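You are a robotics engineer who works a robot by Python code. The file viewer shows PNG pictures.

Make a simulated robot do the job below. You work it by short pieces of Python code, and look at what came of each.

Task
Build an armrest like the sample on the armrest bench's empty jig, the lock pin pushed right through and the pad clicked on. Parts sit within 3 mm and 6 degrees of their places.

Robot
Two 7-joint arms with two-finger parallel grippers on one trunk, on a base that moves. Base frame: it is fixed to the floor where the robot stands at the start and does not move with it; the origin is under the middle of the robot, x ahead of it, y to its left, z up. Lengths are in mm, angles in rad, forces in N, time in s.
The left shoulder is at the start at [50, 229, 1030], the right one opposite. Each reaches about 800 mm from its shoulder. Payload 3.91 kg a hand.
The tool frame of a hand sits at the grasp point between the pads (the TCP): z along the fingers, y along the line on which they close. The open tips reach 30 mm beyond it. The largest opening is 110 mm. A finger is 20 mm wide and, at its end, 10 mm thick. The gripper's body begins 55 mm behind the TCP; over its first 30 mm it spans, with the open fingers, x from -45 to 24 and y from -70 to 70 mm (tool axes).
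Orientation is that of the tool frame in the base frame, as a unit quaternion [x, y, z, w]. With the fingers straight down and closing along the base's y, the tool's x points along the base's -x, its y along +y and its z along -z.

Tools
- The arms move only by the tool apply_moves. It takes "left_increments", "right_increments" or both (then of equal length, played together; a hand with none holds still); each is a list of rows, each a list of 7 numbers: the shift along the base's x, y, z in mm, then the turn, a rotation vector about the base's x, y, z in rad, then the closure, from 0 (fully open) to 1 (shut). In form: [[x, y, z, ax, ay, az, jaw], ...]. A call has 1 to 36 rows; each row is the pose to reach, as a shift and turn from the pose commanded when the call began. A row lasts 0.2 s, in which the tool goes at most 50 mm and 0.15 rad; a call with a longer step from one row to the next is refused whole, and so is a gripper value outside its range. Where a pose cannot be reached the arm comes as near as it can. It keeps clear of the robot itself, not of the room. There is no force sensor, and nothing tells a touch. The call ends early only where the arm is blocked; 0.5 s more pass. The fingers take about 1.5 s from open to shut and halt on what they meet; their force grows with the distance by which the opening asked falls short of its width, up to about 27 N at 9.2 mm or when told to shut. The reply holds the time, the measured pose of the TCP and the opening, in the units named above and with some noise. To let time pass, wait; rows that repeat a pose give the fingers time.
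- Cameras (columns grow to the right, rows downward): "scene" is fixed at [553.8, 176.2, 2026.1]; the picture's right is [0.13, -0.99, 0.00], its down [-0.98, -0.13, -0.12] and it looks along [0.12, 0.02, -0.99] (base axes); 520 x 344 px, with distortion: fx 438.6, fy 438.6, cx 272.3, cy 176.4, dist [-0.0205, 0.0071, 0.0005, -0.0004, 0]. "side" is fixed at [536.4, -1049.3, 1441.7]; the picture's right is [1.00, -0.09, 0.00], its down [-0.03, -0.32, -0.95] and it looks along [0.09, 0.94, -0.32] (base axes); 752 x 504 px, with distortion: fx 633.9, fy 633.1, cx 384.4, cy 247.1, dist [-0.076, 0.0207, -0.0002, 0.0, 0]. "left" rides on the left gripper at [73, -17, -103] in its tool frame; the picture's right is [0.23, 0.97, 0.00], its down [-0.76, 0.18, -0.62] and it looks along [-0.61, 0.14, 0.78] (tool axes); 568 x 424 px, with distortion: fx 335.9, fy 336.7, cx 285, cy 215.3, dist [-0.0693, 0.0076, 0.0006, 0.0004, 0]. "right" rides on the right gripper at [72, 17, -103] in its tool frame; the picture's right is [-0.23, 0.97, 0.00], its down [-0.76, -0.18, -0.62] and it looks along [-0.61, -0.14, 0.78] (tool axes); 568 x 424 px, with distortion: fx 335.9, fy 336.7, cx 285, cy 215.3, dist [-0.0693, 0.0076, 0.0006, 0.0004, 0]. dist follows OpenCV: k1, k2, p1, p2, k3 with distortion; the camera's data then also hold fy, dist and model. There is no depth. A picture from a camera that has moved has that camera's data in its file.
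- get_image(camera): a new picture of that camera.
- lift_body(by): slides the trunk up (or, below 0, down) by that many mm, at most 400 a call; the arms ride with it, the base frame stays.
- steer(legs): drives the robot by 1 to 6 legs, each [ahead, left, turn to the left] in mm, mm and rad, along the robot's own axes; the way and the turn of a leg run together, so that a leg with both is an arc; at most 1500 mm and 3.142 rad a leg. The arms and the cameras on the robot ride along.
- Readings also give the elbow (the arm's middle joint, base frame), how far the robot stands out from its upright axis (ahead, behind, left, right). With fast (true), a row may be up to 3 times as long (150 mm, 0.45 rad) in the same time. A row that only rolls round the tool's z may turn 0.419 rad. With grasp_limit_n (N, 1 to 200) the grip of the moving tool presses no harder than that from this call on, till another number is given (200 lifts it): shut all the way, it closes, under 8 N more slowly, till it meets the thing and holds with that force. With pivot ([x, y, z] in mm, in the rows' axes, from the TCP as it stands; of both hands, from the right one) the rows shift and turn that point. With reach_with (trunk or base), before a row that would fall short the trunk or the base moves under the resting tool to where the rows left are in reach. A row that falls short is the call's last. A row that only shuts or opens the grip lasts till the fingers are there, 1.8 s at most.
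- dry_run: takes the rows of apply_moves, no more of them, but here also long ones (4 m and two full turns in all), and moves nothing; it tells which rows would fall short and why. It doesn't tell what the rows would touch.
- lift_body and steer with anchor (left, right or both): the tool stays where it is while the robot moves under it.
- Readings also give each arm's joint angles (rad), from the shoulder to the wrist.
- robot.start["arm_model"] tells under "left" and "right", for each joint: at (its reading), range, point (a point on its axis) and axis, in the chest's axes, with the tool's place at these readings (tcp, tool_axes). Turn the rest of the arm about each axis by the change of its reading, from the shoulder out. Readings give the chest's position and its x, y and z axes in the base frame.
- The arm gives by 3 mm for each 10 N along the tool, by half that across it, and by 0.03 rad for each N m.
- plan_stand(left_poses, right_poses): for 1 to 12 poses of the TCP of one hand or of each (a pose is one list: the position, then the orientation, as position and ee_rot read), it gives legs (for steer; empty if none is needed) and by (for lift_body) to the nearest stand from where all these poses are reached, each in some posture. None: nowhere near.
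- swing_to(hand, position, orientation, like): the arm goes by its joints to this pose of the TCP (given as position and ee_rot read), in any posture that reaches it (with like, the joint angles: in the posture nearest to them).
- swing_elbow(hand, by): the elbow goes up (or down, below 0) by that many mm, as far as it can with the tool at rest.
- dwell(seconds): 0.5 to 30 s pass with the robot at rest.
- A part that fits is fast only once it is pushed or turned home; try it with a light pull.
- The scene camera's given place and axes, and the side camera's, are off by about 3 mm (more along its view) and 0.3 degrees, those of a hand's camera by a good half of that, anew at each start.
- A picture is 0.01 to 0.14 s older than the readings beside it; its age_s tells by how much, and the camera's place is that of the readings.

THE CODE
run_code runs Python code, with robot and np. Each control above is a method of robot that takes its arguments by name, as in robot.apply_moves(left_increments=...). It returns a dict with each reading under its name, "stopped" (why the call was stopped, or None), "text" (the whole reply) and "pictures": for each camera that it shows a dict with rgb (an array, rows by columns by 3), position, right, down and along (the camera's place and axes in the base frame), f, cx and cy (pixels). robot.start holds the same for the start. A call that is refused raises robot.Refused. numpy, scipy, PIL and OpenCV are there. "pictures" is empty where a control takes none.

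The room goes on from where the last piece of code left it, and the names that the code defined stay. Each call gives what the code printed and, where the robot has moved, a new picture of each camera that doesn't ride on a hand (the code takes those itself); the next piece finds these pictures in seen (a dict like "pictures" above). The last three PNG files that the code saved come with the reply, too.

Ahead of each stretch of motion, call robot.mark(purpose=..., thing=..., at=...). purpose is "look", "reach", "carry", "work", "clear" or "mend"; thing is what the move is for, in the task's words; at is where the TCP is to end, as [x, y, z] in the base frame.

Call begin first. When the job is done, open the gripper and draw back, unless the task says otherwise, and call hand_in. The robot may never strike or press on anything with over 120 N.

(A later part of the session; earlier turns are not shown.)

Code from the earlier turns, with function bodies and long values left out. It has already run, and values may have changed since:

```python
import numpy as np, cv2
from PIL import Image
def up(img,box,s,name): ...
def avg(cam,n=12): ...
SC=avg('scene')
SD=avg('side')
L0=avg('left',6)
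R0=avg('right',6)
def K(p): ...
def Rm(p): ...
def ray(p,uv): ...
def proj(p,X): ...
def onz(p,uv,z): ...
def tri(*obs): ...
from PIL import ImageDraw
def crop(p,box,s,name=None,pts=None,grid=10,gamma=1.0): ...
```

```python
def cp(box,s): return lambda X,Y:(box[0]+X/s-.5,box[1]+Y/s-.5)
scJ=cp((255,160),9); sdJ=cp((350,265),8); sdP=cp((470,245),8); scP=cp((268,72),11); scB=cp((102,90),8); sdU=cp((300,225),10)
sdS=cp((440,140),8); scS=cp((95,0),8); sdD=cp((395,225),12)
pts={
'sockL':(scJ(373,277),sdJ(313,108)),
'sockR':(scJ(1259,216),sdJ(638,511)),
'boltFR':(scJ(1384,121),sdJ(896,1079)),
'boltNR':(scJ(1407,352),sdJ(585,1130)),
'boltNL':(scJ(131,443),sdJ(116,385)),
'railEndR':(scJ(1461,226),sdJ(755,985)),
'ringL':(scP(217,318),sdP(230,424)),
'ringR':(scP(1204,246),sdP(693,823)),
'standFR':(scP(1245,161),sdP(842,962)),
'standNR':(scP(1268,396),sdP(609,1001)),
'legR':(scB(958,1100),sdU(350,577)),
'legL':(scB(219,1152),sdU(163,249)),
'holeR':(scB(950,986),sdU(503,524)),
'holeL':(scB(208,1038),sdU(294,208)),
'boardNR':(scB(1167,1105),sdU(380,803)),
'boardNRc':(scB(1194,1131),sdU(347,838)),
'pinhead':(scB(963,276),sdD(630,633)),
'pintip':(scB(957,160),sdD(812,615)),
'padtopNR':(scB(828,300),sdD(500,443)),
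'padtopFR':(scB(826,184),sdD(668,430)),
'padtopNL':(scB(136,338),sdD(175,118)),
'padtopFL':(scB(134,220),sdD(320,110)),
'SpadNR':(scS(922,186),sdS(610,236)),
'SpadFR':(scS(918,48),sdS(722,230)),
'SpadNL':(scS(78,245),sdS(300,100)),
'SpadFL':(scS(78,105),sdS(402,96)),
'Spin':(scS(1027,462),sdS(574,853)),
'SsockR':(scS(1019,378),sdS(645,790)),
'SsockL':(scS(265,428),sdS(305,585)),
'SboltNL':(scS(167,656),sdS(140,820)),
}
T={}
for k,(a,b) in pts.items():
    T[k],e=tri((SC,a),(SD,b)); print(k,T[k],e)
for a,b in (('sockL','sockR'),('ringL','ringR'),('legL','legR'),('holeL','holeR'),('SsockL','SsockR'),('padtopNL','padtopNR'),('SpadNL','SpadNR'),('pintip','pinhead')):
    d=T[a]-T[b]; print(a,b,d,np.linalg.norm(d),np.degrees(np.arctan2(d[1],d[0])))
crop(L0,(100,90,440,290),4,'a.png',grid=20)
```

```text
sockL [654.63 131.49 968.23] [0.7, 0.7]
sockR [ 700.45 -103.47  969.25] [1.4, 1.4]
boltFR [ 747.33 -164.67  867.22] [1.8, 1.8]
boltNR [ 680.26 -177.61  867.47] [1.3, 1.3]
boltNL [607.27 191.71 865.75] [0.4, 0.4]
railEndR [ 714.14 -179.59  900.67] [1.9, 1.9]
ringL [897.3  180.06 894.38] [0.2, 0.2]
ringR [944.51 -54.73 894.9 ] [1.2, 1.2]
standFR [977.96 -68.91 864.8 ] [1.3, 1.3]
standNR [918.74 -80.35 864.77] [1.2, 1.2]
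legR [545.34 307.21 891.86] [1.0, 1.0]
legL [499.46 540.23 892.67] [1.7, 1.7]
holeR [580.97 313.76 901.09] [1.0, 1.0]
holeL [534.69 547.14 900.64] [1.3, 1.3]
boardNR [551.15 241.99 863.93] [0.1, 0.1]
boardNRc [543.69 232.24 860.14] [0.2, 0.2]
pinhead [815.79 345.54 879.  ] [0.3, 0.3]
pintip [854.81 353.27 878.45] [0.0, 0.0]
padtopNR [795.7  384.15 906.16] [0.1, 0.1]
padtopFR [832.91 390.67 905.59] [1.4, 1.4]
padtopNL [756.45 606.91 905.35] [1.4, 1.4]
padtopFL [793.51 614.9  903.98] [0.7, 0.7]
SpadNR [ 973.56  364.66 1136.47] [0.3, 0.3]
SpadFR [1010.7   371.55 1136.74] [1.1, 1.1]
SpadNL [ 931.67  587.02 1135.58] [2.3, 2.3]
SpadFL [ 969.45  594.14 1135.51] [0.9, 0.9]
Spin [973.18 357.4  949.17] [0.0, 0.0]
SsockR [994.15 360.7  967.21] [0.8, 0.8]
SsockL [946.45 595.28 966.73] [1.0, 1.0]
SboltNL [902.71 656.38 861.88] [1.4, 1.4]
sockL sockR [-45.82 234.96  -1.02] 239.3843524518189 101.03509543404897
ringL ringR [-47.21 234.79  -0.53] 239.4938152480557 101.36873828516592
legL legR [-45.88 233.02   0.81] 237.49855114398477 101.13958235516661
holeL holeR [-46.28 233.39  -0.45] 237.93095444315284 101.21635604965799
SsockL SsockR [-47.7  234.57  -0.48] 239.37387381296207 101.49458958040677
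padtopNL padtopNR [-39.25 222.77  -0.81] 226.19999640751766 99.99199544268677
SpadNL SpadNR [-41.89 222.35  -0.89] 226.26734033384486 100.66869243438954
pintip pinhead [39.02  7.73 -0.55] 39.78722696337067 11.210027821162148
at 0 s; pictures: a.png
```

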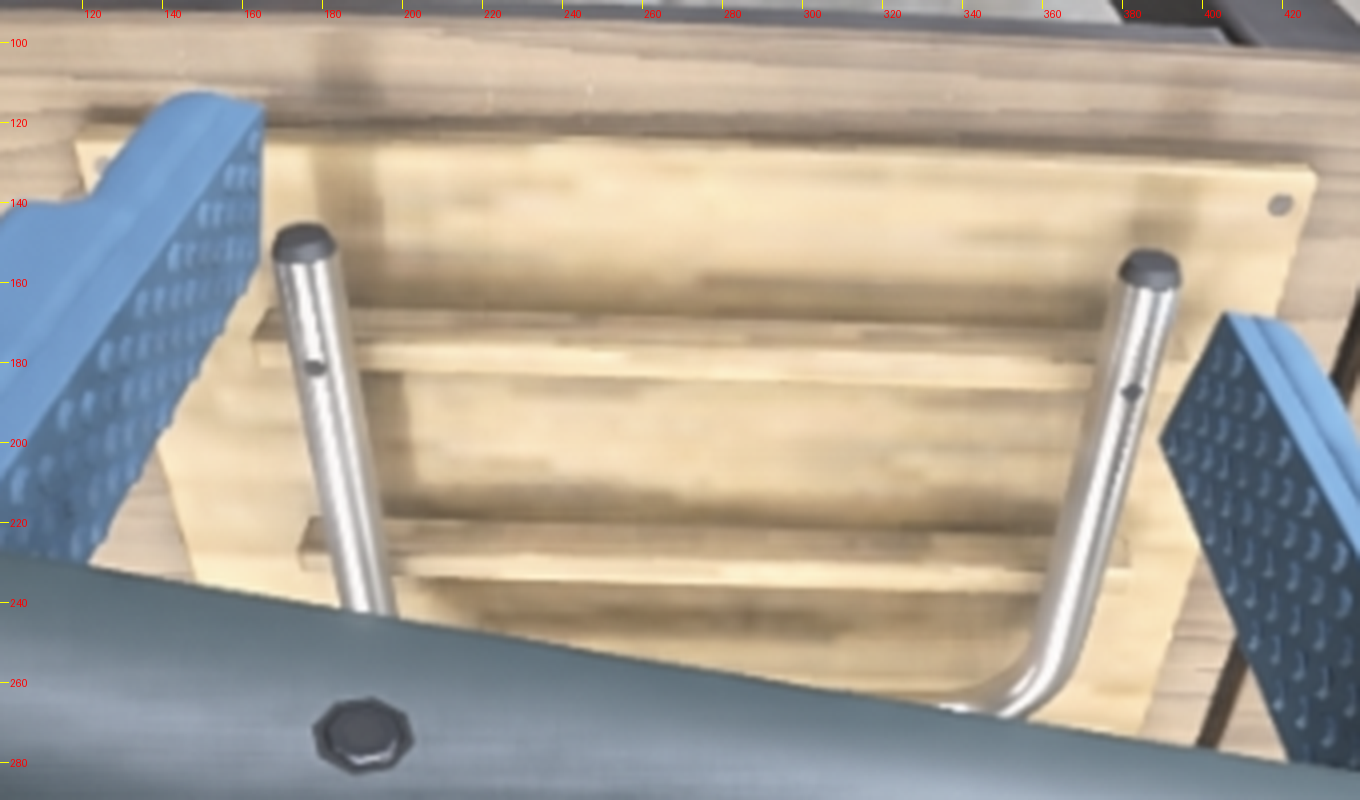

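```python
from scipy.spatial.transform import Rotation as Rot
psi=np.radians(11.2)
E1=np.array([np.cos(psi),np.sin(psi),0]);E2=np.array([-np.sin(psi),np.cos(psi),0]);EZ=np.array([0,0,1.])
BM=np.array([E1,E2,EZ]).T
def W(a,b=None,z=None):
    return BM@(np.array(a,float) if b is None else np.array([a,b,z],float))
def B(X): return np.array(X,float)@BM
for k in T: print(k,B(T[k]))
def ony(p,uv,y):
    o,d=ray(p,uv); return o+d*(y-o[1])/d[1]
for n,uv,y in (('knee',(172,470),0),('wheel',(204,495),230),('chest',(130,325),-100),('waist',(55,400),0),('head',(85,150),0)): print(n,ony(SD,uv,y))
for uv in ((100,277),(467,226),(437,228),(417,18),(100,40)): print(uv,B(onz(SC,uv,855)))
for uv in ((258,334),(294,498),(318,503)): print('leg',uv,B(onz(SD,uv,0)))
def ori(yaw,tilt):
    # bench-frame orientation: fingers down, turned by yaw about z (deg), then tilted forward by tilt (deg)
    return Rot.from_rotvec(-np.radians(tilt)*np.array([0,1,0]))*Rot.from_rotvec([0,0,np.radians(yaw)])*Rot.from_quat([0,1,0,0])
RB=Rot.from_matrix(BM)
def pose(abz,yaw,tilt): return list(W(abz))+list((RB*ori(yaw,tilt)).as_quat())
print(ori(90,45).as_matrix())
for yaw in (90,-90):
    r=robot.plan_stand(right_poses=[pose((915,-117,990),yaw,0),pose((915,-117,1100),yaw,0),pose((667,-117,1100),yaw,0),pose((667,-117,1020),yaw,0)])
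    print(yaw,r['text'])
    r=robot.plan_stand(left_poses=[pose((795,314,900),yaw,-20),pose((667,-117,1180),yaw,70),pose((667,-117,1100),yaw,70),pose((876,335,905),yaw,0),pose((667,-117,1170),yaw,0),pose((855,181,897),0,35),pose((600,-237,967),0,35)])
    print(yaw,r['text'])
crop(SD,(0,60,340,504),3,'a.png',grid=50)
crop(SC,(60,240,420,344),4,'b.png',grid=20)
```

```text
sockL [667.7    1.83 968.23]
sockR [ 667.02 -237.55  969.25]
boltFR [ 701.12 -306.69  867.22]
boltNR [ 632.8  -306.36  867.47]
boltNL [632.94  70.1  865.75]
railEndR [ 665.66 -314.88  900.67]
ringL [915.19   2.35 894.38]
ringR [ 915.89 -237.14  894.9 ]
standFR [ 945.95 -257.55  864.8 ]
standNR [ 885.64 -257.27  864.77]
legR [594.63 195.44 891.86]
legL [594.88 432.93 892.67]
holeR [630.85 194.94 901.09]
holeL [630.78 432.87 900.64]
boardNR [587.65 130.33 863.93]
boardNRc [578.45 122.21 860.14]
pinhead [867.37 180.51 879.  ]
pintip [907.15 180.51 878.45]
padtopNR [855.16 222.28 906.16]
padtopFR [892.93 221.45 905.59]
padtopNL [859.93 448.43 905.35]
padtopFL [897.83 449.07 903.98]
SpadNR [1025.85  168.62 1136.47]
SpadFR [1063.62  168.16 1136.74]
SpadNL [1027.95  394.87 1135.58]
SpadFL [1066.39  394.52 1135.51]
Spin [1024.07  161.57  949.17]
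SsockR [1045.28  160.74  967.21]
SsockL [1044.05  400.11  966.73]
SboltNL [1013.01  468.54  861.88]
knee [213.94   0.   628.97]
wheel [211.17 230.   372.06]
chest [ 210.99 -100.    993.85]
waist [ 17.15   0.   797.56]
head [ 144.16    0.   1262.24]
(100, 277) [485.5 524.9 855. ]
(467, 226) [ 551.62 -453.07  855.  ]
(437, 228) [ 551.97 -372.24  855.  ]
(417, 18) [1142.33 -383.95  855.  ]
(100, 40) [1138.33  511.9   855.  ]
leg (258, 334) [ 523.05 1781.88    0.  ]
leg (294, 498) [511.72 549.43   0.  ]
leg (318, 503) [582.79 504.73   0.  ]
[[-0.   -0.71  0.71]
 [-1.    0.    0.  ]
 [-0.   -0.71 -0.71]]
90 legs: [[375.0, 75.0, 0.0], [0.0, 0.0, 0.262]]
by: 200.0
90 legs: [[300.0, 0.0, 0.0], [0.0, 0.0, -0.262]]
by: 0.0
-90 legs: [[375.0, 75.0, 0.0], [0.0, 0.0, 0.262]]
by: 200.0
-90 legs: [[300.0, 0.0, 0.0], [0.0, 0.0, -0.262]]
by: 0.0
at 0 s; pictures: scene, side, a.png, b.png
```

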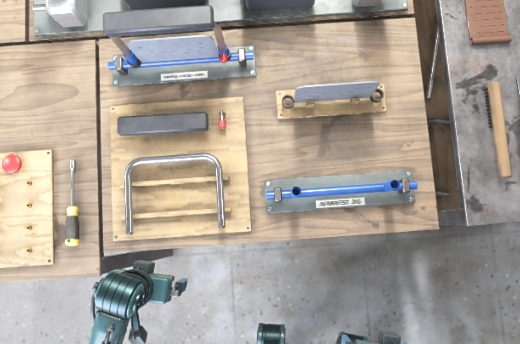

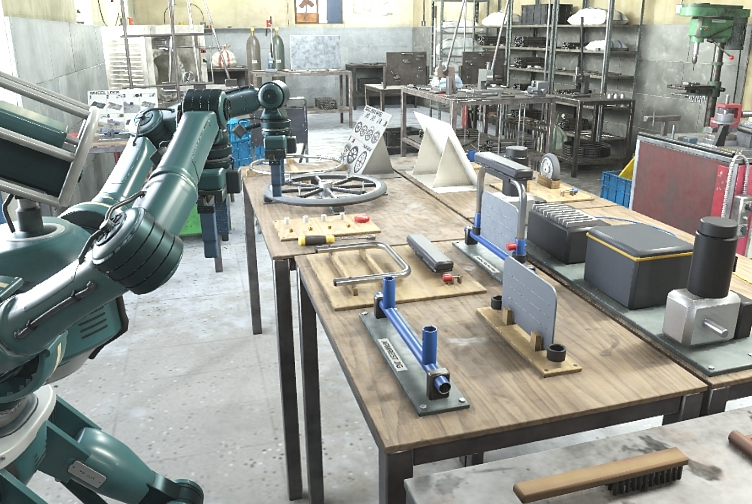

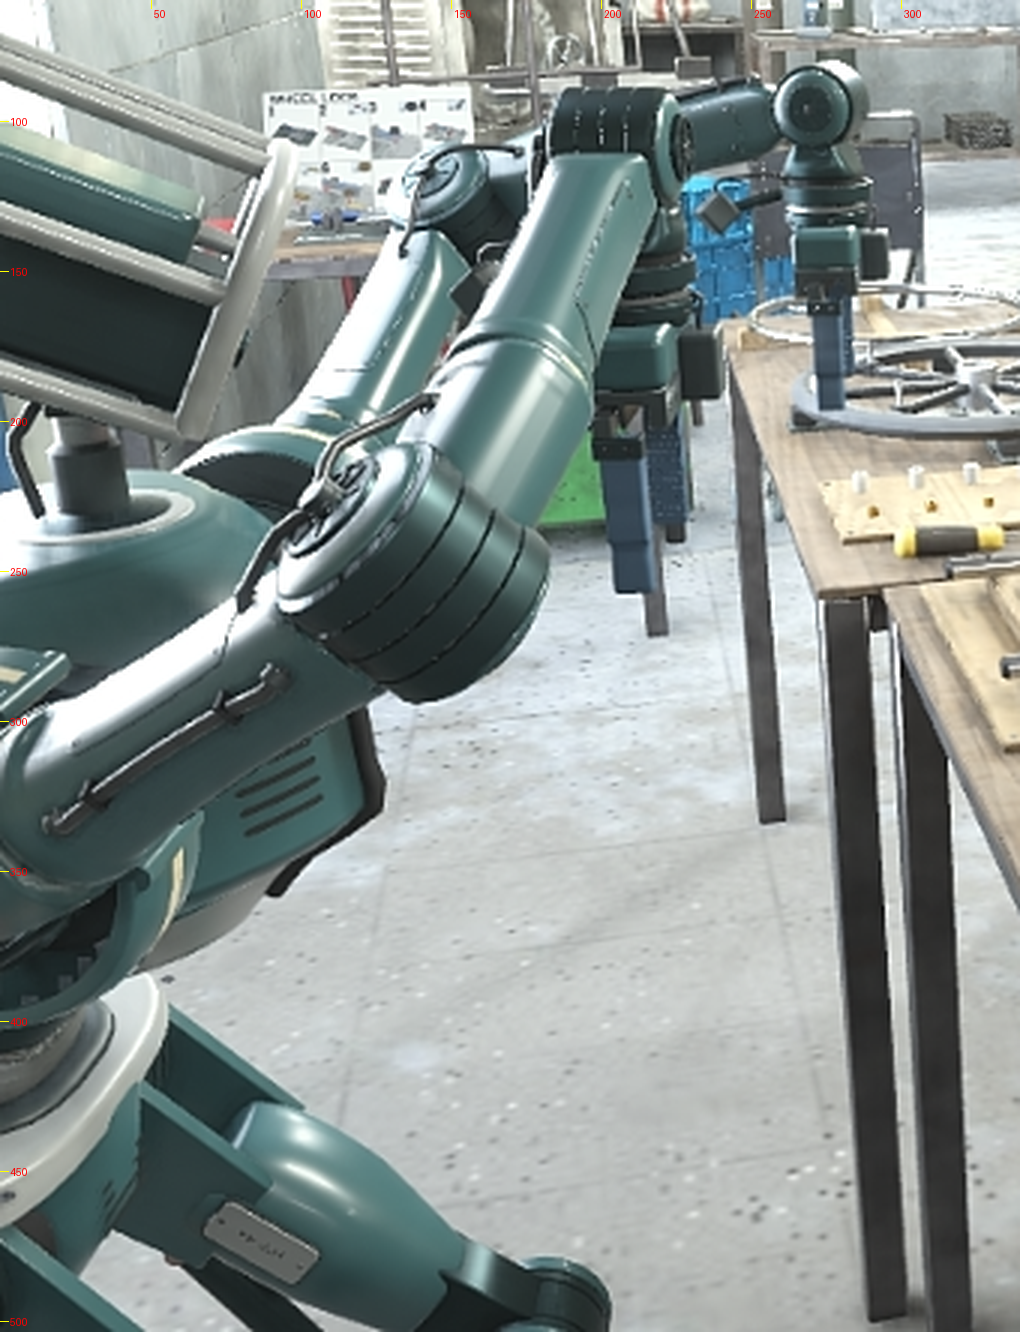

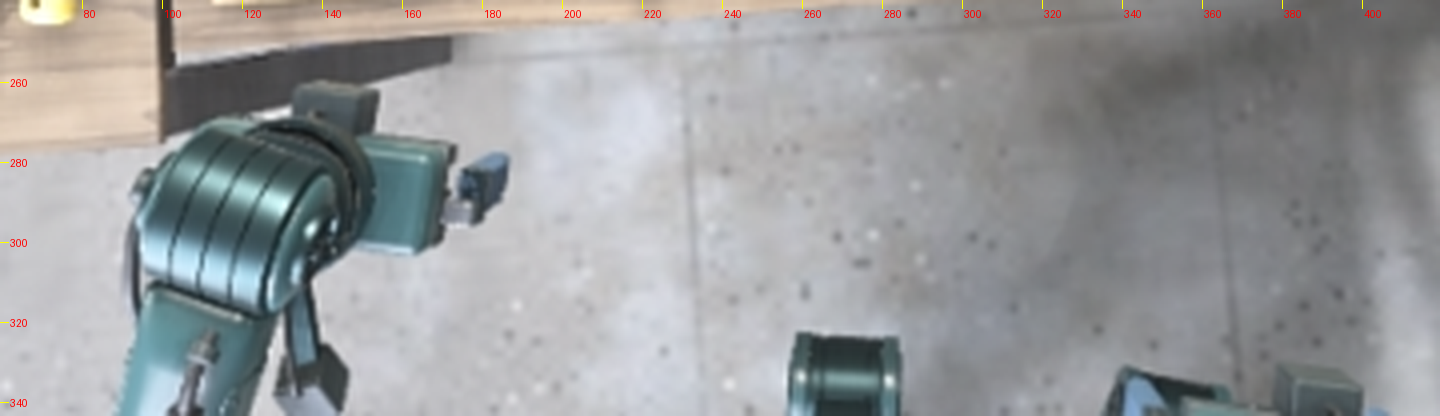

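```python
ST=dict(robot.start)
def cur(h): return np.array(ST[h+'_position'],float),Rot.from_quat(ST[h+'_ee_rot'])
def hypo(h,wps,a0,b0,hd,lift):
    # waypoints in bench frame -> rows as if the robot stood at (a0,b0), heading hd (deg, bench), trunk lifted
    p0,R0_=cur(h); rows=[]
    x,y,th=ST['robot x, y, heading']; Rn=Rot.from_rotvec([0,0,th]); Rh=Rot.from_rotvec([0,0,np.radians(hd)])
    for abz,yaw,tilt in wps:
        p=Rn.apply(Rh.inv().apply(np.array(abz,float)-[a0,b0,lift]))+[x,y,0]
        Rr=Rn*Rh.inv()*ori(yaw,tilt)
        rows.append(list(p-p0)+list((Rr*R0_.inv()).as_rotvec())+[0.5])
    return rows
def dr(h,wps,a0,b0,hd,lift):
    try:
        r=robot.dry_run(**{h+'_increments':hypo(h,wps,a0,b0,hd,lift)}); return r['text']
    except robot.Refused as e: return 'REF '+str(e)
for yaw in (90,-90):
  for a0,b0,hd,lift in ((310,70,0,0),(310,70,0,120),(310,70,0,200),(330,70,0,150)):
    print('R',yaw,a0,b0,hd,lift,dr('right',[((915,-117,1080),yaw,0),((915,-117,1005),yaw,0),((915,-117,1110),yaw,0),((667,-117,1120),yaw,0),((667,-117,1040),yaw,0)],a0,b0,hd,lift))
```

```text
R 90 310 70 0 0 right hand would fall short: row 1, 2, 3, 4, 5 (row 1: joint 6, 7 at its end (1 is at the shoulder); short by 139.0 mm and 0.75 rad; another posture of the arm reaches the last pose; with reach_with the robot looks for a place from which the rows are in reach)
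R 90 310 70 0 120 right hand would fall short: row 1, 2, 3, 4, 5 (row 1: joint 6, 7 at its end (1 is at the shoulder); short by 149.0 mm and 0.698 rad; another posture of the arm reaches the last pose; with reach_with the robot looks for a place from which the rows are in reach)
R 90 310 70 0 200 right hand would fall short: row 1, 2, 3, 4, 5 (row 1: joint 6, 7 at its end (1 is at the shoulder); short by 166.0 mm and 0.681 rad; another posture of the arm reaches the last pose; with reach_with the robot looks for a place from which the rows are in reach)
R 90 330 70 0 150 right hand would fall short: row 1, 2, 3, 4, 5 (row 1: joint 6, 7 at its end (1 is at the shoulder); short by 143.0 mm and 0.663 rad; another posture of the arm reaches the last pose; with reach_with the robot looks for a place from which the rows are in reach)
R -90 310 70 0 0 right hand would fall short: row 3 (row 3: joint 6 at its end (1 is at the shoulder); short by 12.0 mm and 0.0 rad; another posture of the arm reaches the last pose; with reach_with the robot looks for a place from which the rows are in reach)
R -90 310 70 0 120 every row is in reach
R -90 310 70 0 200 every row is in reach
R -90 330 70 0 150 every row is in reach
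at 0 s; pictures: scene, side
```

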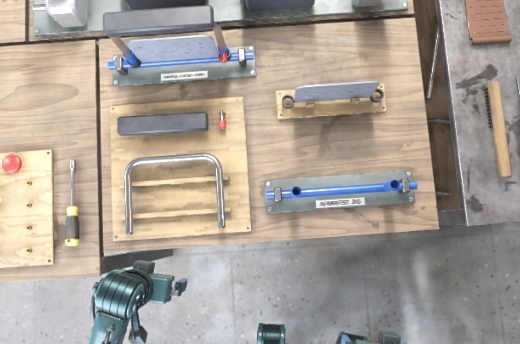

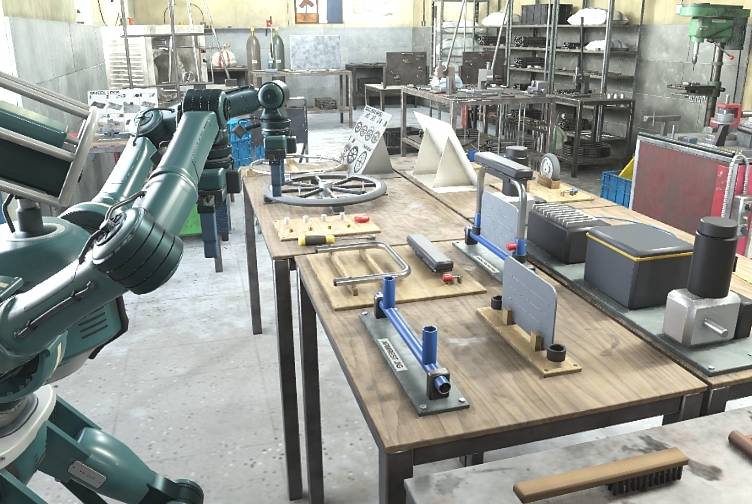

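```python
for yaw in (90,-90):
 for th in (0,20,35):
  for a0,b0,hd,lift in ((310,70,0,150),(310,20,0,150),(240,0,0,150),(200,0,0,100)):
    wp=[((795,314,1000),yaw,-th),((795,314,905),yaw,-th),((780,314,1000),yaw,-th),((730,150,1150),yaw,45-th),((667,0,1200),yaw,90-th),((667,-117,1190),yaw,90-th),((667,-117,1100),yaw,90-th)]
    print('L',yaw,th,a0,b0,hd,lift,dr('left',wp,a0,b0,hd,lift)[:190])
```

```text
L 90 0 310 70 0 150 left hand would fall short: row 4, 5, 6, 7 (row 4: joint 1, 7 at its end (1 is at the shoulder); short by 67.0 mm and 0.244 rad; no clear posture reaches the last pose from here; it does wit
L 90 0 310 20 0 150 left hand would fall short: row 4, 5, 6, 7 (row 4: joint 1, 7 at its end (1 is at the shoulder); short by 35.0 mm and 0.122 rad; the last pose is in reach with the trunk moved by -150.0 mm; 
L 90 0 240 0 0 150 left hand would fall short: row 2, 5, 6, 7 (row 2: joint 1, 2 at its end (1 is at the shoulder); short by 24.0 mm and 0.0 rad; another posture of the arm reaches the last pose; with reach_wi
L 90 0 200 0 0 100 left hand would fall short: row 2, 5, 6, 7 (row 2: joint 1, 2 at its end (1 is at the shoulder); short by 83.0 mm and 0.0 rad; another posture of the arm reaches the last pose; with reach_wi
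L 90 20 310 70 0 150 left hand would fall short: row 2, 3, 4, 5, 6, 7 (row 2: joint 1, 2 at its end (1 is at the shoulder); short by 84.0 mm and 0.0 rad; no clear posture reaches the last pose from here; it does
L 90 20 310 20 0 150 left hand would fall short: row 2, 5, 6, 7 (row 2: joint 1, 2 at its end (1 is at the shoulder); short by 36.0 mm and 0.0 rad; another posture of the arm reaches the last pose; with reach_wi
L 90 20 240 0 0 150 left hand would fall short: row 1, 2, 3, 5, 6, 7 (row 1: joint 1, 2 at its end (1 is at the shoulder); short by 45.0 mm and 0.227 rad; another posture of the arm reaches the last pose; with 
L 90 20 200 0 0 100 left hand would fall short: row 1, 2, 3, 4, 5, 6, 7 (row 1: joint 1, 2 at its end (1 is at the shoulder); short by 77.0 mm and 0.419 rad; another posture of the arm reaches the last pose; wi
L 90 35 310 70 0 150 left hand would fall short: row 1, 2, 3, 4, 5, 6, 7 (row 1: joint 1, 2 at its end (1 is at the shoulder); short by 52.0 mm and 0.262 rad; another posture of the arm reaches the last pose; wi
L 90 35 310 20 0 150 left hand would fall short: row 1, 2, 3, 5, 6, 7 (row 1: joint 1, 2 at its end (1 is at the shoulder); short by 30.0 mm and 0.175 rad; another posture of the arm reaches the last pose; with 
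L 90 35 240 0 0 150 left hand would fall short: row 1, 2, 3, 4, 5, 6, 7 (row 1: joint 1, 2 at its end (1 is at the shoulder); short by 92.0 mm and 0.489 rad; the last pose is in reach with the trunk moved by -5
L 90 35 200 0 0 100 left hand would fall short: row 1, 2, 3, 4, 5, 6, 7 (row 1: joint 1, 2, 6 at its end (1 is at the shoulder); short by 116.0 mm and 0.663 rad; the last pose is in reach with the trunk moved b
L -90 0 310 70 0 150 left hand would fall short: row 5, 6, 7 (row 5: joint 1, 2 at its end (1 is at the shoulder); short by 171.0 mm and 0.873 rad; the last pose is in reach with the trunk moved by 100.0 mm; wit
L -90 0 310 20 0 150 left hand would fall short: row 5, 6, 7 (row 5: joint 1, 2 at its end (1 is at the shoulder); short by 122.0 mm and 0.628 rad; the last pose is in reach with the trunk moved by 50.0 mm; with
L -90 0 240 0 0 150 left hand would fall short: row 2, 5, 6, 7 (row 2: joint 1, 2 at its end (1 is at the shoulder); short by 24.0 mm and 0.0 rad; another posture of the arm reaches the last pose; with reach_wi
L -90 0 200 0 0 100 left hand would fall short: row 2, 5, 6, 7 (row 2: joint 1, 2 at its end (1 is at the shoulder); short by 83.0 mm and 0.0 rad; another posture of the arm reaches the last pose; with reach_wi
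L -90 20 310 70 0 150 left hand would fall short: row 2, 3, 4, 5, 6, 7 (row 2: joint 1, 2 at its end (1 is at the shoulder); short by 83.0 mm and 0.0 rad; the last pose is in reach with the trunk moved by -150.0 
L -90 20 310 20 0 150 left hand would fall short: row 2, 5, 6, 7 (row 2: joint 1, 2 at its end (1 is at the shoulder); short by 36.0 mm and 0.0 rad; another posture of the arm reaches the last pose; with reach_wi
L -90 20 240 0 0 150 left hand would fall short: row 1, 2, 3, 5, 6, 7 (row 1: joint 1, 2 at its end (1 is at the shoulder); short by 41.0 mm and 0.209 rad; another posture of the arm reaches the last pose; with 
L -90 20 200 0 0 100 left hand would fall short: row 1, 2, 3, 4, 5, 6, 7 (row 1: joint 1, 2 at its end (1 is at the shoulder); short by 73.0 mm and 0.401 rad; another posture of the arm reaches the last pose; wi
L -90 35 310 70 0 150 left hand would fall short: row 1, 2, 3, 4, 5, 6, 7 (row 1: joint 1, 2 at its end (1 is at the shoulder); short by 42.0 mm and 0.209 rad; another posture of the arm reaches the last pose; wi
L -90 35 310 20 0 150 left hand would fall short: row 1, 2, 3, 5, 6, 7 (row 1: joint 1, 2 at its end (1 is at the shoulder); short by 25.0 mm and 0.14 rad; another posture of the arm reaches the last pose; with r
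L -90 35 240 0 0 150 left hand would fall short: row 1, 2, 3, 4, 5, 6, 7 (row 1: joint 1, 2 at its end (1 is at the shoulder); short by 85.0 mm and 0.454 rad; another posture of the arm reaches the last pose; wi
L -90 35 200 0 0 100 left hand would fall short: row 1, 2, 3, 4, 5, 6, 7 (row 1: joint 1, 2, 6 at its end (1 is at the shoulder); short by 108.0 mm and 0.611 rad; the last pose is in reach with the trunk moved b
at 0 s; pictures: scene, side
```

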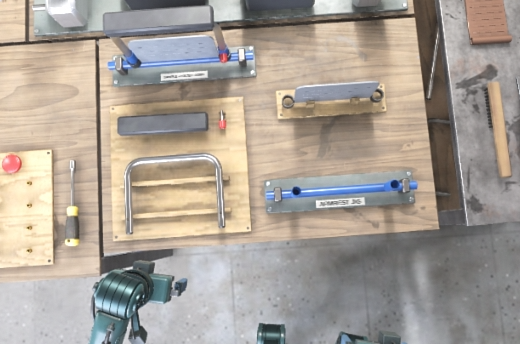

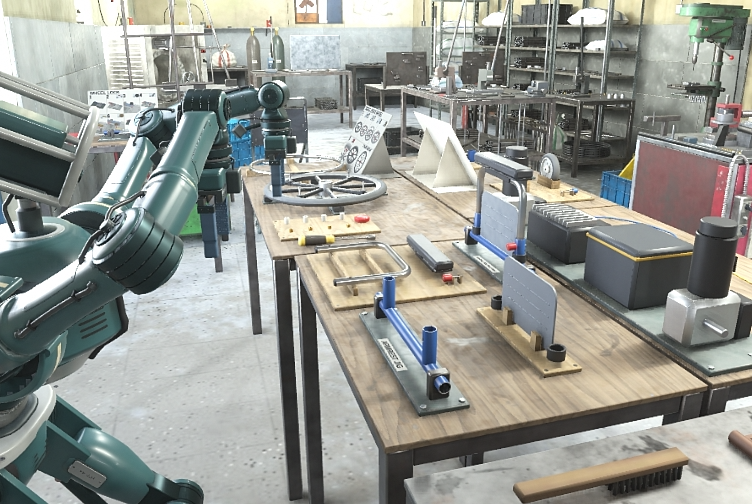

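```python
AM=robot.start['arm_model']
def rodr(w,t):
    k=np.array([[0,-w[2],w[1]],[w[2],0,-w[0]],[-w[1],w[0],0]]); return np.eye(3)+np.sin(t)*k+(1-np.cos(t))*k@k
ARM={}
for h in ('left','right'):
    m=AM[h]; ax=np.array(m['axis']); ax/=np.linalg.norm(ax,axis=1)[:,None]
    ARM[h]=dict(at=np.array(m['at']),rg=np.array(m['range']),pt=np.array(m['point']),ax=ax,tcp=np.array(m['tcp']),R=np.array(m['tool_axes']).T)
def fk(h,q):
    m=ARM[h];R=np.eye(3);t=np.zeros(3);P=[];A=[]
    for i in range(7):
        P.append(R@m['pt'][i]+t);A.append(R@m['ax'][i])
        r=rodr(m['ax'][i],q[i]-m['at'][i]); t=t+R@(m['pt'][i]-r@m['pt'][i]); R=R@r
    return R@m['tcp']+t,R@m['R'],np.array(P),np.array(A)
def ik(h,p,R,q0,it=60,center=0.0):
    m=ARM[h];q=np.array(q0,float);lo,hi=m['rg'].T;mid=(lo+hi)/2;half=(hi-lo)/2
    for k in range(it):
        x,Rx,P,A=fk(h,q)
        e=np.r_[(p-x)/300,cv2.Rodrigues(R@Rx.T)[0].ravel()]
        J=np.vstack([np.cross(A,x-P).T/300,A.T])
        Jp=J.T@np.linalg.inv(J@J.T+1e-3*np.eye(6))
        dq=Jp@e
        if center and k<it-10:
            mg=np.minimum(q-lo,hi-q); g=np.sign(mid-q)*np.exp(-mg/0.25)
            dq+=(np.eye(7)-np.linalg.pinv(J)@J)@g*center
        n=np.abs(dq).max()
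        if n>0.4:dq*=0.4/n
        q=np.clip(q+dq,lo,hi)
        if not center and np.linalg.norm(e)<1e-4:break
    x,Rx,P,A=fk(h,q)
    return q,np.linalg.norm(p-x)+300*np.linalg.norm(cv2.Rodrigues(R@Rx.T)[0]),np.minimum(q-lo,hi-q).min(),P
def tochest(abz,yaw,tilt,a0,b0,hd,lift):
    Rh=Rot.from_rotvec([0,0,np.radians(hd)])
    return Rh.inv().apply(np.array(abz,float)-[a0,b0,1029.6+lift]),(Rh.inv()*ori(yaw,tilt)).as_matrix()
def track(h,wps,stand,q0,n=3):
    q=np.array(q0);out=[];prev=None
    for w in wps:
        if prev is not None:
            for s in np.arange(1,n)/n:
                p,R=tochest(np.array(prev[0])*(1-s)+s*np.array(w[0]),prev[1]*(1-s)+s*w[1],prev[2]*(1-s)+s*w[2],*stand)
                q,e,mg,P=ik(h,p,R,q,20,0.3)
        p,R=tochest(*w,*stand); q,e,mg,P=ik(h,p,R,q,40,0.3); out.append((q,e,mg,P)); prev=w
    return out
def show(o):
    for q,e,mg,P in o: print('  ',q,'err %.0f mg %.2f'%(e,mg),'elb',P[3].round(),'wr',P[5].round())
qR=np.array(ST['right_joint angles']); qLm=qR*np.array([1,1,-1,1,-1,1,-1])
for h,q in (('right',qR),('left',qLm),('left',qR)): print(h,fk(h,q)[0],fk(h,q)[1].round(2).tolist())
rng=np.random.default_rng(0)
for h in ('left',):
  for yaw in (90,-90):
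    p,R=tochest((795,314,905),yaw,-10,280,70,0,50); S=[]
    for i in range(30):
        lo,hi=ARM[h]['rg'].T
        q,e,mg,P=ik(h,p,R,rng.uniform(lo,hi),80,0.3)
        if e<1 and not any(np.abs(q-s).max()<0.3 for s in S): S.append(q); print(h,yaw,q,round(mg,2),P[3].round())
```

```text
right [349.2  -48.41 109.6 ] [[-1.0, 0.0, -0.0], [0.0, 1.0, -0.0], [0.0, -0.0, -1.0]]
left [199.12 563.16  17.3 ] [[-0.85, -0.52, 0.09], [-0.52, 0.79, -0.32], [0.09, -0.32, -0.94]]
left [349.33  48.39 109.75] [[-1.0, -0.0, -0.0], [-0.0, 1.0, 0.0], [0.0, 0.0, -1.0]]
left 90 [ 1.81  0.67 -1.92  1.37 -1.24  1.56 -0.93] 0.45 [299. 407.  54.]
left 90 [ 1.8   0.67 -1.9   1.37  1.89 -1.57  2.21] 0.44 [299. 408.  51.]
left -90 [ 1.79  0.68 -1.89  1.37  1.88 -1.57 -0.93] 0.43 [299. 408.  50.]
left -90 [ 1.81  0.67 -1.91  1.37 -1.25  1.56  2.21] 0.45 [299. 407.  53.]
at 0 s; pictures: none, as the robot has not moved
```

```python
import time
def tubewp(yaw,th): return [((795,314,1000),yaw,-th),((795,314,905),yaw,-th),((780,314,1000),yaw,-th),((730,150,1150),yaw,45-th),((667,0,1200),yaw,90-th),((667,-117,1190),yaw,90-th),((667,-117,1100),yaw,90-th)]
t0=time.time()
for yaw,q0 in ((90,[1.81,0.67,-1.92,1.37,-1.24,1.56,-0.93]),(-90,[1.79,0.68,-1.89,1.37,1.88,-1.57,-0.93]),(90,[1.8,0.67,-1.9,1.37,1.89,-1.57,2.21]),(-90,[1.81,0.67,-1.91,1.37,-1.25,1.56,2.21])):
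  for th in (0,25):
    for stand in ((300,70,0,100),(230,0,0,100),(300,30,-15,100)):
        o=track('left',tubewp(yaw,th),stand,q0)
        print(yaw,q0[4],th,stand,[int(e) for q,e,mg,P in o],[round(float(mg),2) for q,e,mg,P in o],'elb',o[-1][3][3].round(),'wr',o[-1][3][5].round())
print(time.time()-t0)
```

```text
90 -1.24 0 (300, 70, 0, 100) [0, 0, 0, 0, 0, 44, 105] [0.49, 0.61, 0.48, 0.37, 0.25, 0.0, 0.0] elb [293.  90. 135.] wr [ 221. -167.   -3.]
90 -1.24 0 (230, 0, 0, 100) [0, 0, 0, 0, 0, 0, 0] [0.46, 0.59, 0.45, 0.5, 0.3, 0.18, 0.08] elb [290. 113. 159.] wr [ 247. -117.  -30.]
90 -1.24 0 (300, 30, -15, 100) [0, 0, 0, 0, 0, 0, 0] [0.34, 0.55, 0.3, 0.11, 0.11, 0.16, 0.01] elb [244.  93. 201.] wr [209. -96. -30.]
90 -1.24 25 (300, 70, 0, 100) [0, 0, 0, 0, 0, 0, 22] [0.23, 0.35, 0.25, 0.52, 0.41, 0.04, 0.0] elb [272.  90. 167.] wr [ 204. -182.   58.]
90 -1.24 25 (230, 0, 0, 100) [0, 0, 0, 0, 0, 0, 0] [0.04, 0.18, 0.1, 0.51, 0.45, 0.29, 0.23] elb [301. 157. 169.] wr [ 265. -117.   51.]
90 -1.24 25 (300, 30, -15, 100) [0, 0, 0, 0, 0, 0, 0] [0.15, 0.31, 0.15, 0.34, 0.25, 0.33, 0.23] elb [262. 157. 216.] wr [226. -92.  51.]
-90 1.88 0 (300, 70, 0, 100) [0, 0, 0, 0, 0, 41, 98] [0.48, 0.6, 0.47, 0.37, 0.26, 0.0, 0.0] elb [299.  90. 124.] wr [ 219. -169.   -7.]
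-90 1.88 0 (230, 0, 0, 100) [0, 0, 0, 0, 0, 0, 0] [0.45, 0.58, 0.44, 0.5, 0.3, 0.2, 0.13] elb [312. 128. 132.] wr [ 247. -117.  -30.]
-90 1.88 0 (300, 30, -15, 100) [0, 0, 0, 0, 0, 0, 0] [0.33, 0.55, 0.3, 0.12, 0.11, 0.16, 0.01] elb [246.  94. 200.] wr [209. -96. -30.]
-90 1.88 25 (300, 70, 0, 100) [0, 0, 0, 0, 0, 0, 21] [0.21, 0.33, 0.23, 0.5, 0.41, 0.04, 0.0] elb [274.  90. 164.] wr [ 204. -183.   57.]
-90 1.88 25 (230, 0, 0, 100) [0, 0, 0, 0, 0, 0, 0] [0.03, 0.17, 0.09, 0.5, 0.45, 0.29, 0.24] elb [307. 160. 160.] wr [ 265. -117.   51.]
-90 1.88 25 (300, 30, -15, 100) [0, 0, 0, 0, 0, 0, 0] [0.15, 0.31, 0.14, 0.33, 0.25, 0.33, 0.23] elb [263. 158. 215.] wr [226. -92.  51.]
90 1.89 0 (300, 70, 0, 100) [0, 0, 0, 15, 9, 113, 77] [0.49, 0.61, 0.48, 0.0, 0.0, 0.0, 0.0] elb [ 242.   90. -201.] wr [ 204. -172.  -59.]
90 1.89 0 (230, 0, 0, 100) [0, 0, 0, 0, 0, 0, 0] [0.45, 0.58, 0.44, 0.19, 0.2, 0.06, 0.11] elb [ 254.  124. -210.] wr [ 247. -117.  -30.]
90 1.89 0 (300, 30, -15, 100) [0, 0, 0, 37, 0, 14, 0] [0.34, 0.55, 0.3, 0.0, 0.04, 0.0, 0.06] elb [ 193.  109. -248.] wr [209. -96. -30.]
90 1.89 25 (300, 70, 0, 100) [0, 0, 0, 0, 131, 51, 104] [0.21, 0.33, 0.23, 0.19, 0.0, 0.0, 0.0] elb [ 286.   91. -147.] wr [ 249. -160.   15.]
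90 1.89 25 (230, 0, 0, 100) [0, 0, 0, 0, 11, 21, 1] [0.03, 0.17, 0.09, 0.43, 0.0, 0.0, 0.0] elb [ 294.  106. -149.] wr [ 265. -117.   51.]
90 1.89 25 (300, 30, -15, 100) [0, 0, 0, 0, 214, 215, 64] [0.15, 0.31, 0.15, 0.09, 0.0, 0.0, 0.0] elb [ 223.   93. -219.] wr [245. -82.  25.]
-90 -1.25 0 (300, 70, 0, 100) [0, 0, 0, 16, 146, 84, 169] [0.5, 0.62, 0.49, 0.0, 0.0, 0.0, 0.0] elb [328.  89.   2.] wr [ 187. -174.  -31.]
-90 -1.25 0 (230, 0, 0, 100) [0, 0, 0, 0, 53, 77, 168] [0.46, 0.59, 0.46, 0.19, 0.0, 0.0, 0.0] elb [355. 168.   4.] wr [ 243. -109.  -28.]
-90 -1.25 0 (300, 30, -15, 100) [0, 0, 0, 37, 351, 231, 305] [0.34, 0.55, 0.3, 0.0, 0.0, 0.0, 0.0] elb [353. 162.  -4.] wr [182. -82. -44.]
-90 -1.25 25 (300, 70, 0, 100) [0, 0, 0, 0, 130, 51, 57] [0.23, 0.35, 0.25, 0.2, 0.0, 0.0, 0.0] elb [326.  90. -31.] wr [ 215. -178.   48.]
-90 -1.25 25 (230, 0, 0, 100) [0, 0, 0, 0, 11, 5, 8] [0.04, 0.18, 0.1, 0.43, 0.0, 0.0, 0.0] elb [350. 158. -36.] wr [ 265. -117.   51.]
-90 -1.25 25 (300, 30, -15, 100) [0, 0, 0, 0, 213, 211, 237] [0.16, 0.31, 0.15, 0.09, 0.0, 0.0, 0.0] elb [349. 156. -40.] wr [205. -91.  52.]
3.8314666748046875
at 0 s; pictures: none, as the robot has not moved
```

```python
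def ori(yaw,tilt,phi=0,roll=0):
    # fingers down, yaw about z, tilt forward about e2, phi about the tool's own y, roll about e1 (deg)
    return Rot.from_rotvec([np.radians(roll),0,0])*Rot.from_rotvec([0,-np.radians(tilt),0])*Rot.from_rotvec([0,0,np.radians(yaw)])*Rot.from_quat([0,1,0,0])*Rot.from_rotvec([0,np.radians(phi),0])
def tochest(abz,o,a0,b0,hd,lift):
    Rh=Rot.from_rotvec([0,0,np.radians(hd)])
    return Rh.inv().apply(np.array(abz,float)-[a0,b0,1029.6+lift]),(Rh.inv()*ori(*o)).as_matrix()
def clear(P):
    pts=np.vstack([P[3]+(P[5]-P[3])*s for s in np.linspace(0,1,6)])
    def bd(lo,hi): return np.linalg.norm(np.maximum(0,np.maximum(np.array(lo)-pts,pts-np.array(hi))),axis=1).min()
    return min(bd((-100,-130,-150),(210,130,40)),bd((-150,-100,80),(150,100,400)))
def track(h,wps,stand,q0,n=2):
    q=np.array(q0);out=[];prev=None
    for w in wps:
        w=(np.array(w[0],float),np.array(list(w[1])+[0]*(4-len(w[1])),float))
        if prev is not None:
            for s in np.arange(1,n)/n:
                p,R=tochest(prev[0]*(1-s)+s*w[0],prev[1]*(1-s)+s*w[1],*stand)
                q,e,mg,P=ik(h,p,R,q,14,0.3)
        p,R=tochest(*w,*stand); q,e,mg,P=ik(h,p,R,q,30,0.3); out.append((q,e,mg,P)); prev=w
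    return out
def score(o): return (int(max(e for q,e,mg,P in o)),round(float(min(mg for q,e,mg,P in o)),2),int(min(clear(P) for q,e,mg,P in o)))
qN=[1.81,0.67,-1.92,1.37,-1.24,1.56,-0.93]
def tubewp(th,ph): return [((788,314,905),(90,-th,ph)),((780,314,1000),(90,-th,ph)),((730,150,1150),(90,45-th,ph)),((667,-117,1190),(90,90-th,ph)),((667,-117,1100),(90,90-th,ph))]
padwp=[((876,335,960),(90,0)),((876,335,905),(90,0)),((780,150,1150),(90,0)),((667,-117,1180),(90,0)),((667,-117,1135),(90,0))]
def pinwp(t,roll=0): return [((830,181,960),(0,t)),((855,181,897),(0,t)),((700,100,1020),(0,t)),((590,-100,1000),(0,t,0,roll)),((590,-237,967),(0,t,0,roll)),((630,-237,967),(0,t,0,roll))]
print(ori(90,90,30).as_matrix()[:,2])
t0=time.time()
for stand in ((230,50,-10,60),(230,0,-10,60),(250,30,-10,60),(250,30,-20,60),(260,70,0,60),(220,20,-20,60),(240,100,0,60)):
    print(stand,'pad',score(track('left',padwp,stand,qN)),'pinL',score(track('left',pinwp(35),stand,qN)),score(track('left',pinwp(35,-40),stand,qN)),'pinR',score(track('right',pinwp(35),stand,qR)))
    print('    tube',[(th,ph,score(track('left',tubewp(th,ph),stand,qN))) for th in (0,20) for ph in (0,25)])
print(time.time()-t0)
```

```text
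[ 0.87 -0.5  -0.  ]
(230, 50, -10, 60) pad (0, 0.15, 132) pinL (86, 0.0, 68) (0, 0.2, 45) pinR (145, 0.0, 68)
    tube [(0, 0, (0, 0.11, 62)), (0, 25, (0, 0.2, 65)), (20, 0, (0, 0.17, 81)), (20, 25, (0, 0.25, 81))]
(230, 0, -10, 60) pad (0, 0.22, 158) pinL (0, 0.05, 60) (0, 0.16, 37) pinR (806, 0.0, 0)
    tube [(0, 0, (0, 0.21, 53)), (0, 25, (0, 0.14, 57)), (20, 0, (0, 0.14, 73)), (20, 25, (0, 0.18, 73))]
(250, 30, -10, 60) pad (0, 0.24, 142) pinL (49, 0.0, 47) (0, 0.21, 22) pinR (158, 0.0, 47)
    tube [(0, 0, (0, 0.12, 39)), (0, 25, (0, 0.22, 42)), (20, 0, (0, 0.17, 61)), (20, 25, (0, 0.24, 60))]
(250, 30, -20, 60) pad (0, 0.18, 181) pinL (0, 0.1, 57) (0, 0.09, 17) pinR (455, 0.0, 57)
    tube [(0, 0, (0, 0.2, 52)), (0, 25, (0, 0.23, 42)), (20, 0, (0, 0.08, 73)), (20, 25, (0, 0.17, 60))]
(260, 70, 0, 60) pad (146, 0.0, 114) pinL (272, 0.0, 48) (45, 0.0, 11) pinR (84, 0.0, 74)
    tube [(0, 0, (46, 0.0, 36)), (0, 25, (0, 0.15, 24)), (20, 0, (0, 0.02, 61)), (20, 25, (0, 0.28, 45))]
(220, 20, -20, 60) pad (0, 0.18, 192) pinL (0, 0.17, 80) (0, 0.11, 42) pinR (517, 0.0, 80)
    tube [(0, 0, (0, 0.23, 74)), (0, 25, (0, 0.19, 67)), (20, 0, (0, 0.09, 95)), (20, 25, (0, 0.16, 82))]
(240, 100, 0, 60) pad (371, 0.0, 113) pinL (340, 0.0, 58) (108, 0.0, 31) pinR (50, 0.0, 98)
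    tube [(0, 0, (89, 0.0, 70)), (0, 25, (0, 0.1, 45)), (20, 0, (45, 0.0, 87)), (20, 25, (0, 0.2, 62))]
4.991023063659668
at 0 s; pictures: none, as the robot has not moved
```

```python
for i in range(4):
    r=robot.get_image(camera='right');p=r['pictures']['right'];print(p['position'],p['along'].round(4).tolist(),p['age_s'])
for lift in (80,110):
    stand=(220,20,-20,lift)
    print(stand,'pad',score(track('left',padwp,stand,qN)),'pinL',score(track('left',pinwp(35),stand,qN)),'tube',[(th,ph,score(track('left',tubewp(th,ph),stand,qN))) for th in (0,20) for ph in (0,25)])
    print(dr('right',[((915,-117,1080),-90,0),((915,-117,1000),-90,0),((915,-117,1115),-90,0),((667,-117,1120),-90,0),((667,-117,1035),-90,0)],295,60,3,lift))
# panel outline
def ona(p,uv,a):
    o,d=ray(p,uv);o=B(o);d=B(d); return o+d*(a-o[0])/d[0]
for n,uv in (('top',sdP(420,165)),('top',sdP(600,290)),('Redge',sdP(688,480)),('Redge',sdP(662,760)),('Ledge',sdP(272,200)),('Ledge',sdP(256,480)),('bot',sdP(430,680))): print(n,ona(SD,uv,915.5))
for uv in (scP(450,152),scP(800,130),scP(1120,108)): print(B(onz(SC,uv,1003)))
for uv in (scB(360,568),scB(560,553),scB(780,536)): print('bar',B(onz(SC,uv,892)))
```

```text
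[ 276.4  -30.9 1244.5] [0.6066, -0.1422, -0.7822] 0.1
[ 276.4  -30.9 1244.5] [0.6066, -0.1422, -0.7822] 0.1
[ 276.4  -30.9 1244.5] [0.6066, -0.1422, -0.7822] 0.1
[ 276.4  -30.9 1244.5] [0.6066, -0.1422, -0.7822] 0.1
(220, 20, -20, 80) pad (0, 0.2, 200) pinL (0, 0.17, 76) tube [(0, 0, (0, 0.21, 75)), (0, 25, (0, 0.17, 67)), (20, 0, (0, 0.12, 90)), (20, 25, (0, 0.19, 77))]
every row is in reach
(220, 20, -20, 110) pad (0, 0.24, 208) pinL (0, 0.16, 76) tube [(0, 0, (0, 0.18, 77)), (0, 25, (0, 0.14, 67)), (20, 0, (0, 0.17, 89)), (20, 25, (0, 0.25, 77))]
every row is in reach
top [ 915.5   -88.12 1001.74]
top [ 915.5  -175.6  1002.21]
Redge [ 915.5  -219.68  972.87]
Redge [ 915.5  -220.55  902.53]
Ledge [915.5  -12.11 964.53]
Ledge [915.5  -13.7  884.61]
bot [ 915.5  -113.18  872.2 ]
[ 916.9   -45.43 1003.  ]
[ 916.72 -122.59 1003.  ]
[ 917.03 -193.36 1003.  ]
bar [779.85 381.74 892.  ]
bar [780.28 316.06 892.  ]
bar [780.94 243.83 892.  ]
at 0 s; pictures: scene, side
```

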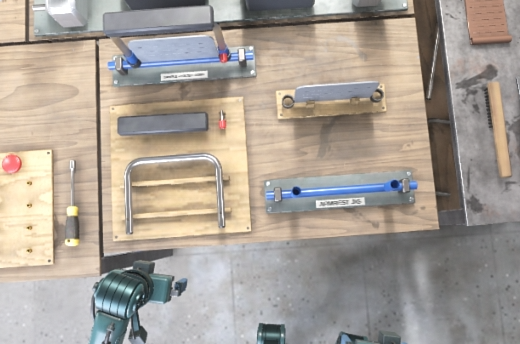

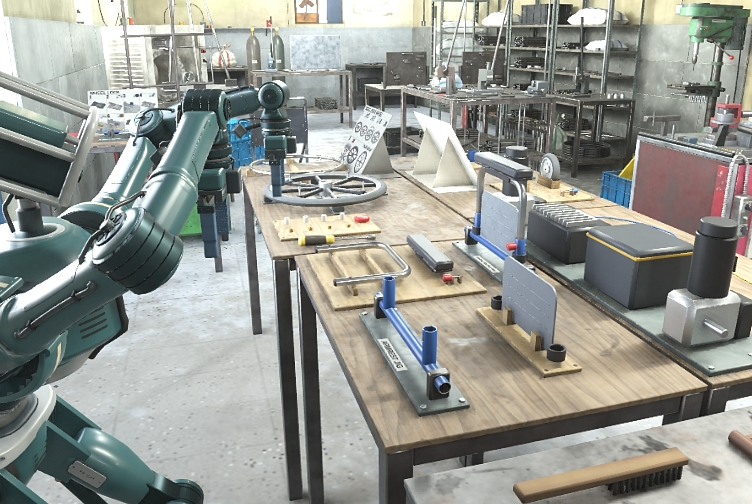

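```python
def upd(r):
    for k,v in r.items():
        if k not in ('pictures','text'): ST[k]=v
    if r.get('stopped'): print('STOPPED',r['stopped'])
    return r
def leg_to(a,b,hd):
    x,y,th=ST['robot x, y, heading']; cx,cy,_=ST['chest position']
    d=(W(a,b,0)-[cx,cy,0]); dth=psi+np.radians(hd)-th
    v=Rot.from_rotvec([0,0,-th-dth/2]).apply(d)/np.sinc(dth/2/np.pi)
    return [float(v[0]),float(v[1]),float(dth)]
lg=leg_to(295,60,3); print(lg)
robot.mark(purpose='reach',thing='side panel',at=[float(x) for x in W(916,-117,1000)])
r=upd(robot.steer(legs=[lg])); print(r['text'])
PICS={'SC':SC,'SD':SD,'L0':L0,'R0':R0}
def snap(cam,name,n=5):
    p=avg(cam,n); p['cam']=cam
    if cam in('left','right'): p['tcp']=np.array(ST[cam+'_position']); p['rot']=np.array(ST[cam+'_ee_rot'])
    PICS[name]=p; return p
L1=snap('left','L1');R1=snap('right','R1')
crop(R1,(0,0,568,300),2.5,'a.png',grid=50);crop(L1,(0,0,568,300),2.5,'b.png',grid=50)
```

```text
[290.32277564587025, 80.94896467451592, 0.2468367537831948]
t: 2.1
left_position: [578.0, 615.2, 1118.6]
left_ee_rot: [-0.121, 0.993, -0.001, 0.001]
left_opening: 110.0
left_joint angles: [-0.297, 2.299, 0.525, 1.382, 2.239, -1.796, 0.195]
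left_elbow: [290.4, 584.5, 1228.6]
right_position: [624.8, 151.9, 1140.9]
right_ee_rot: [-0.121, 0.993, 0.001, 0.0]
right_opening: 110.1
right_joint angles: [2.122, 0.33, -1.258, 1.567, -0.993, 2.011, -1.686]
right_elbow: [642.6, -115.6, 1192.7]
trunk travel left (down, up): [-250.0, 253.0]
robot x, y, heading: [275.1, 112.8, 0.242]
stands out: [461.0, 295.0, 524.0, 378.0]
chest position: [275.1, 114.6, 1030.4]
chest axes: [[0.9706, 0.2407, 0.0005], [-0.2407, 0.9706, 0.0003], [-0.0004, -0.0005, 1.0]]
at 2 s; pictures: scene, side, a.png, b.png
```

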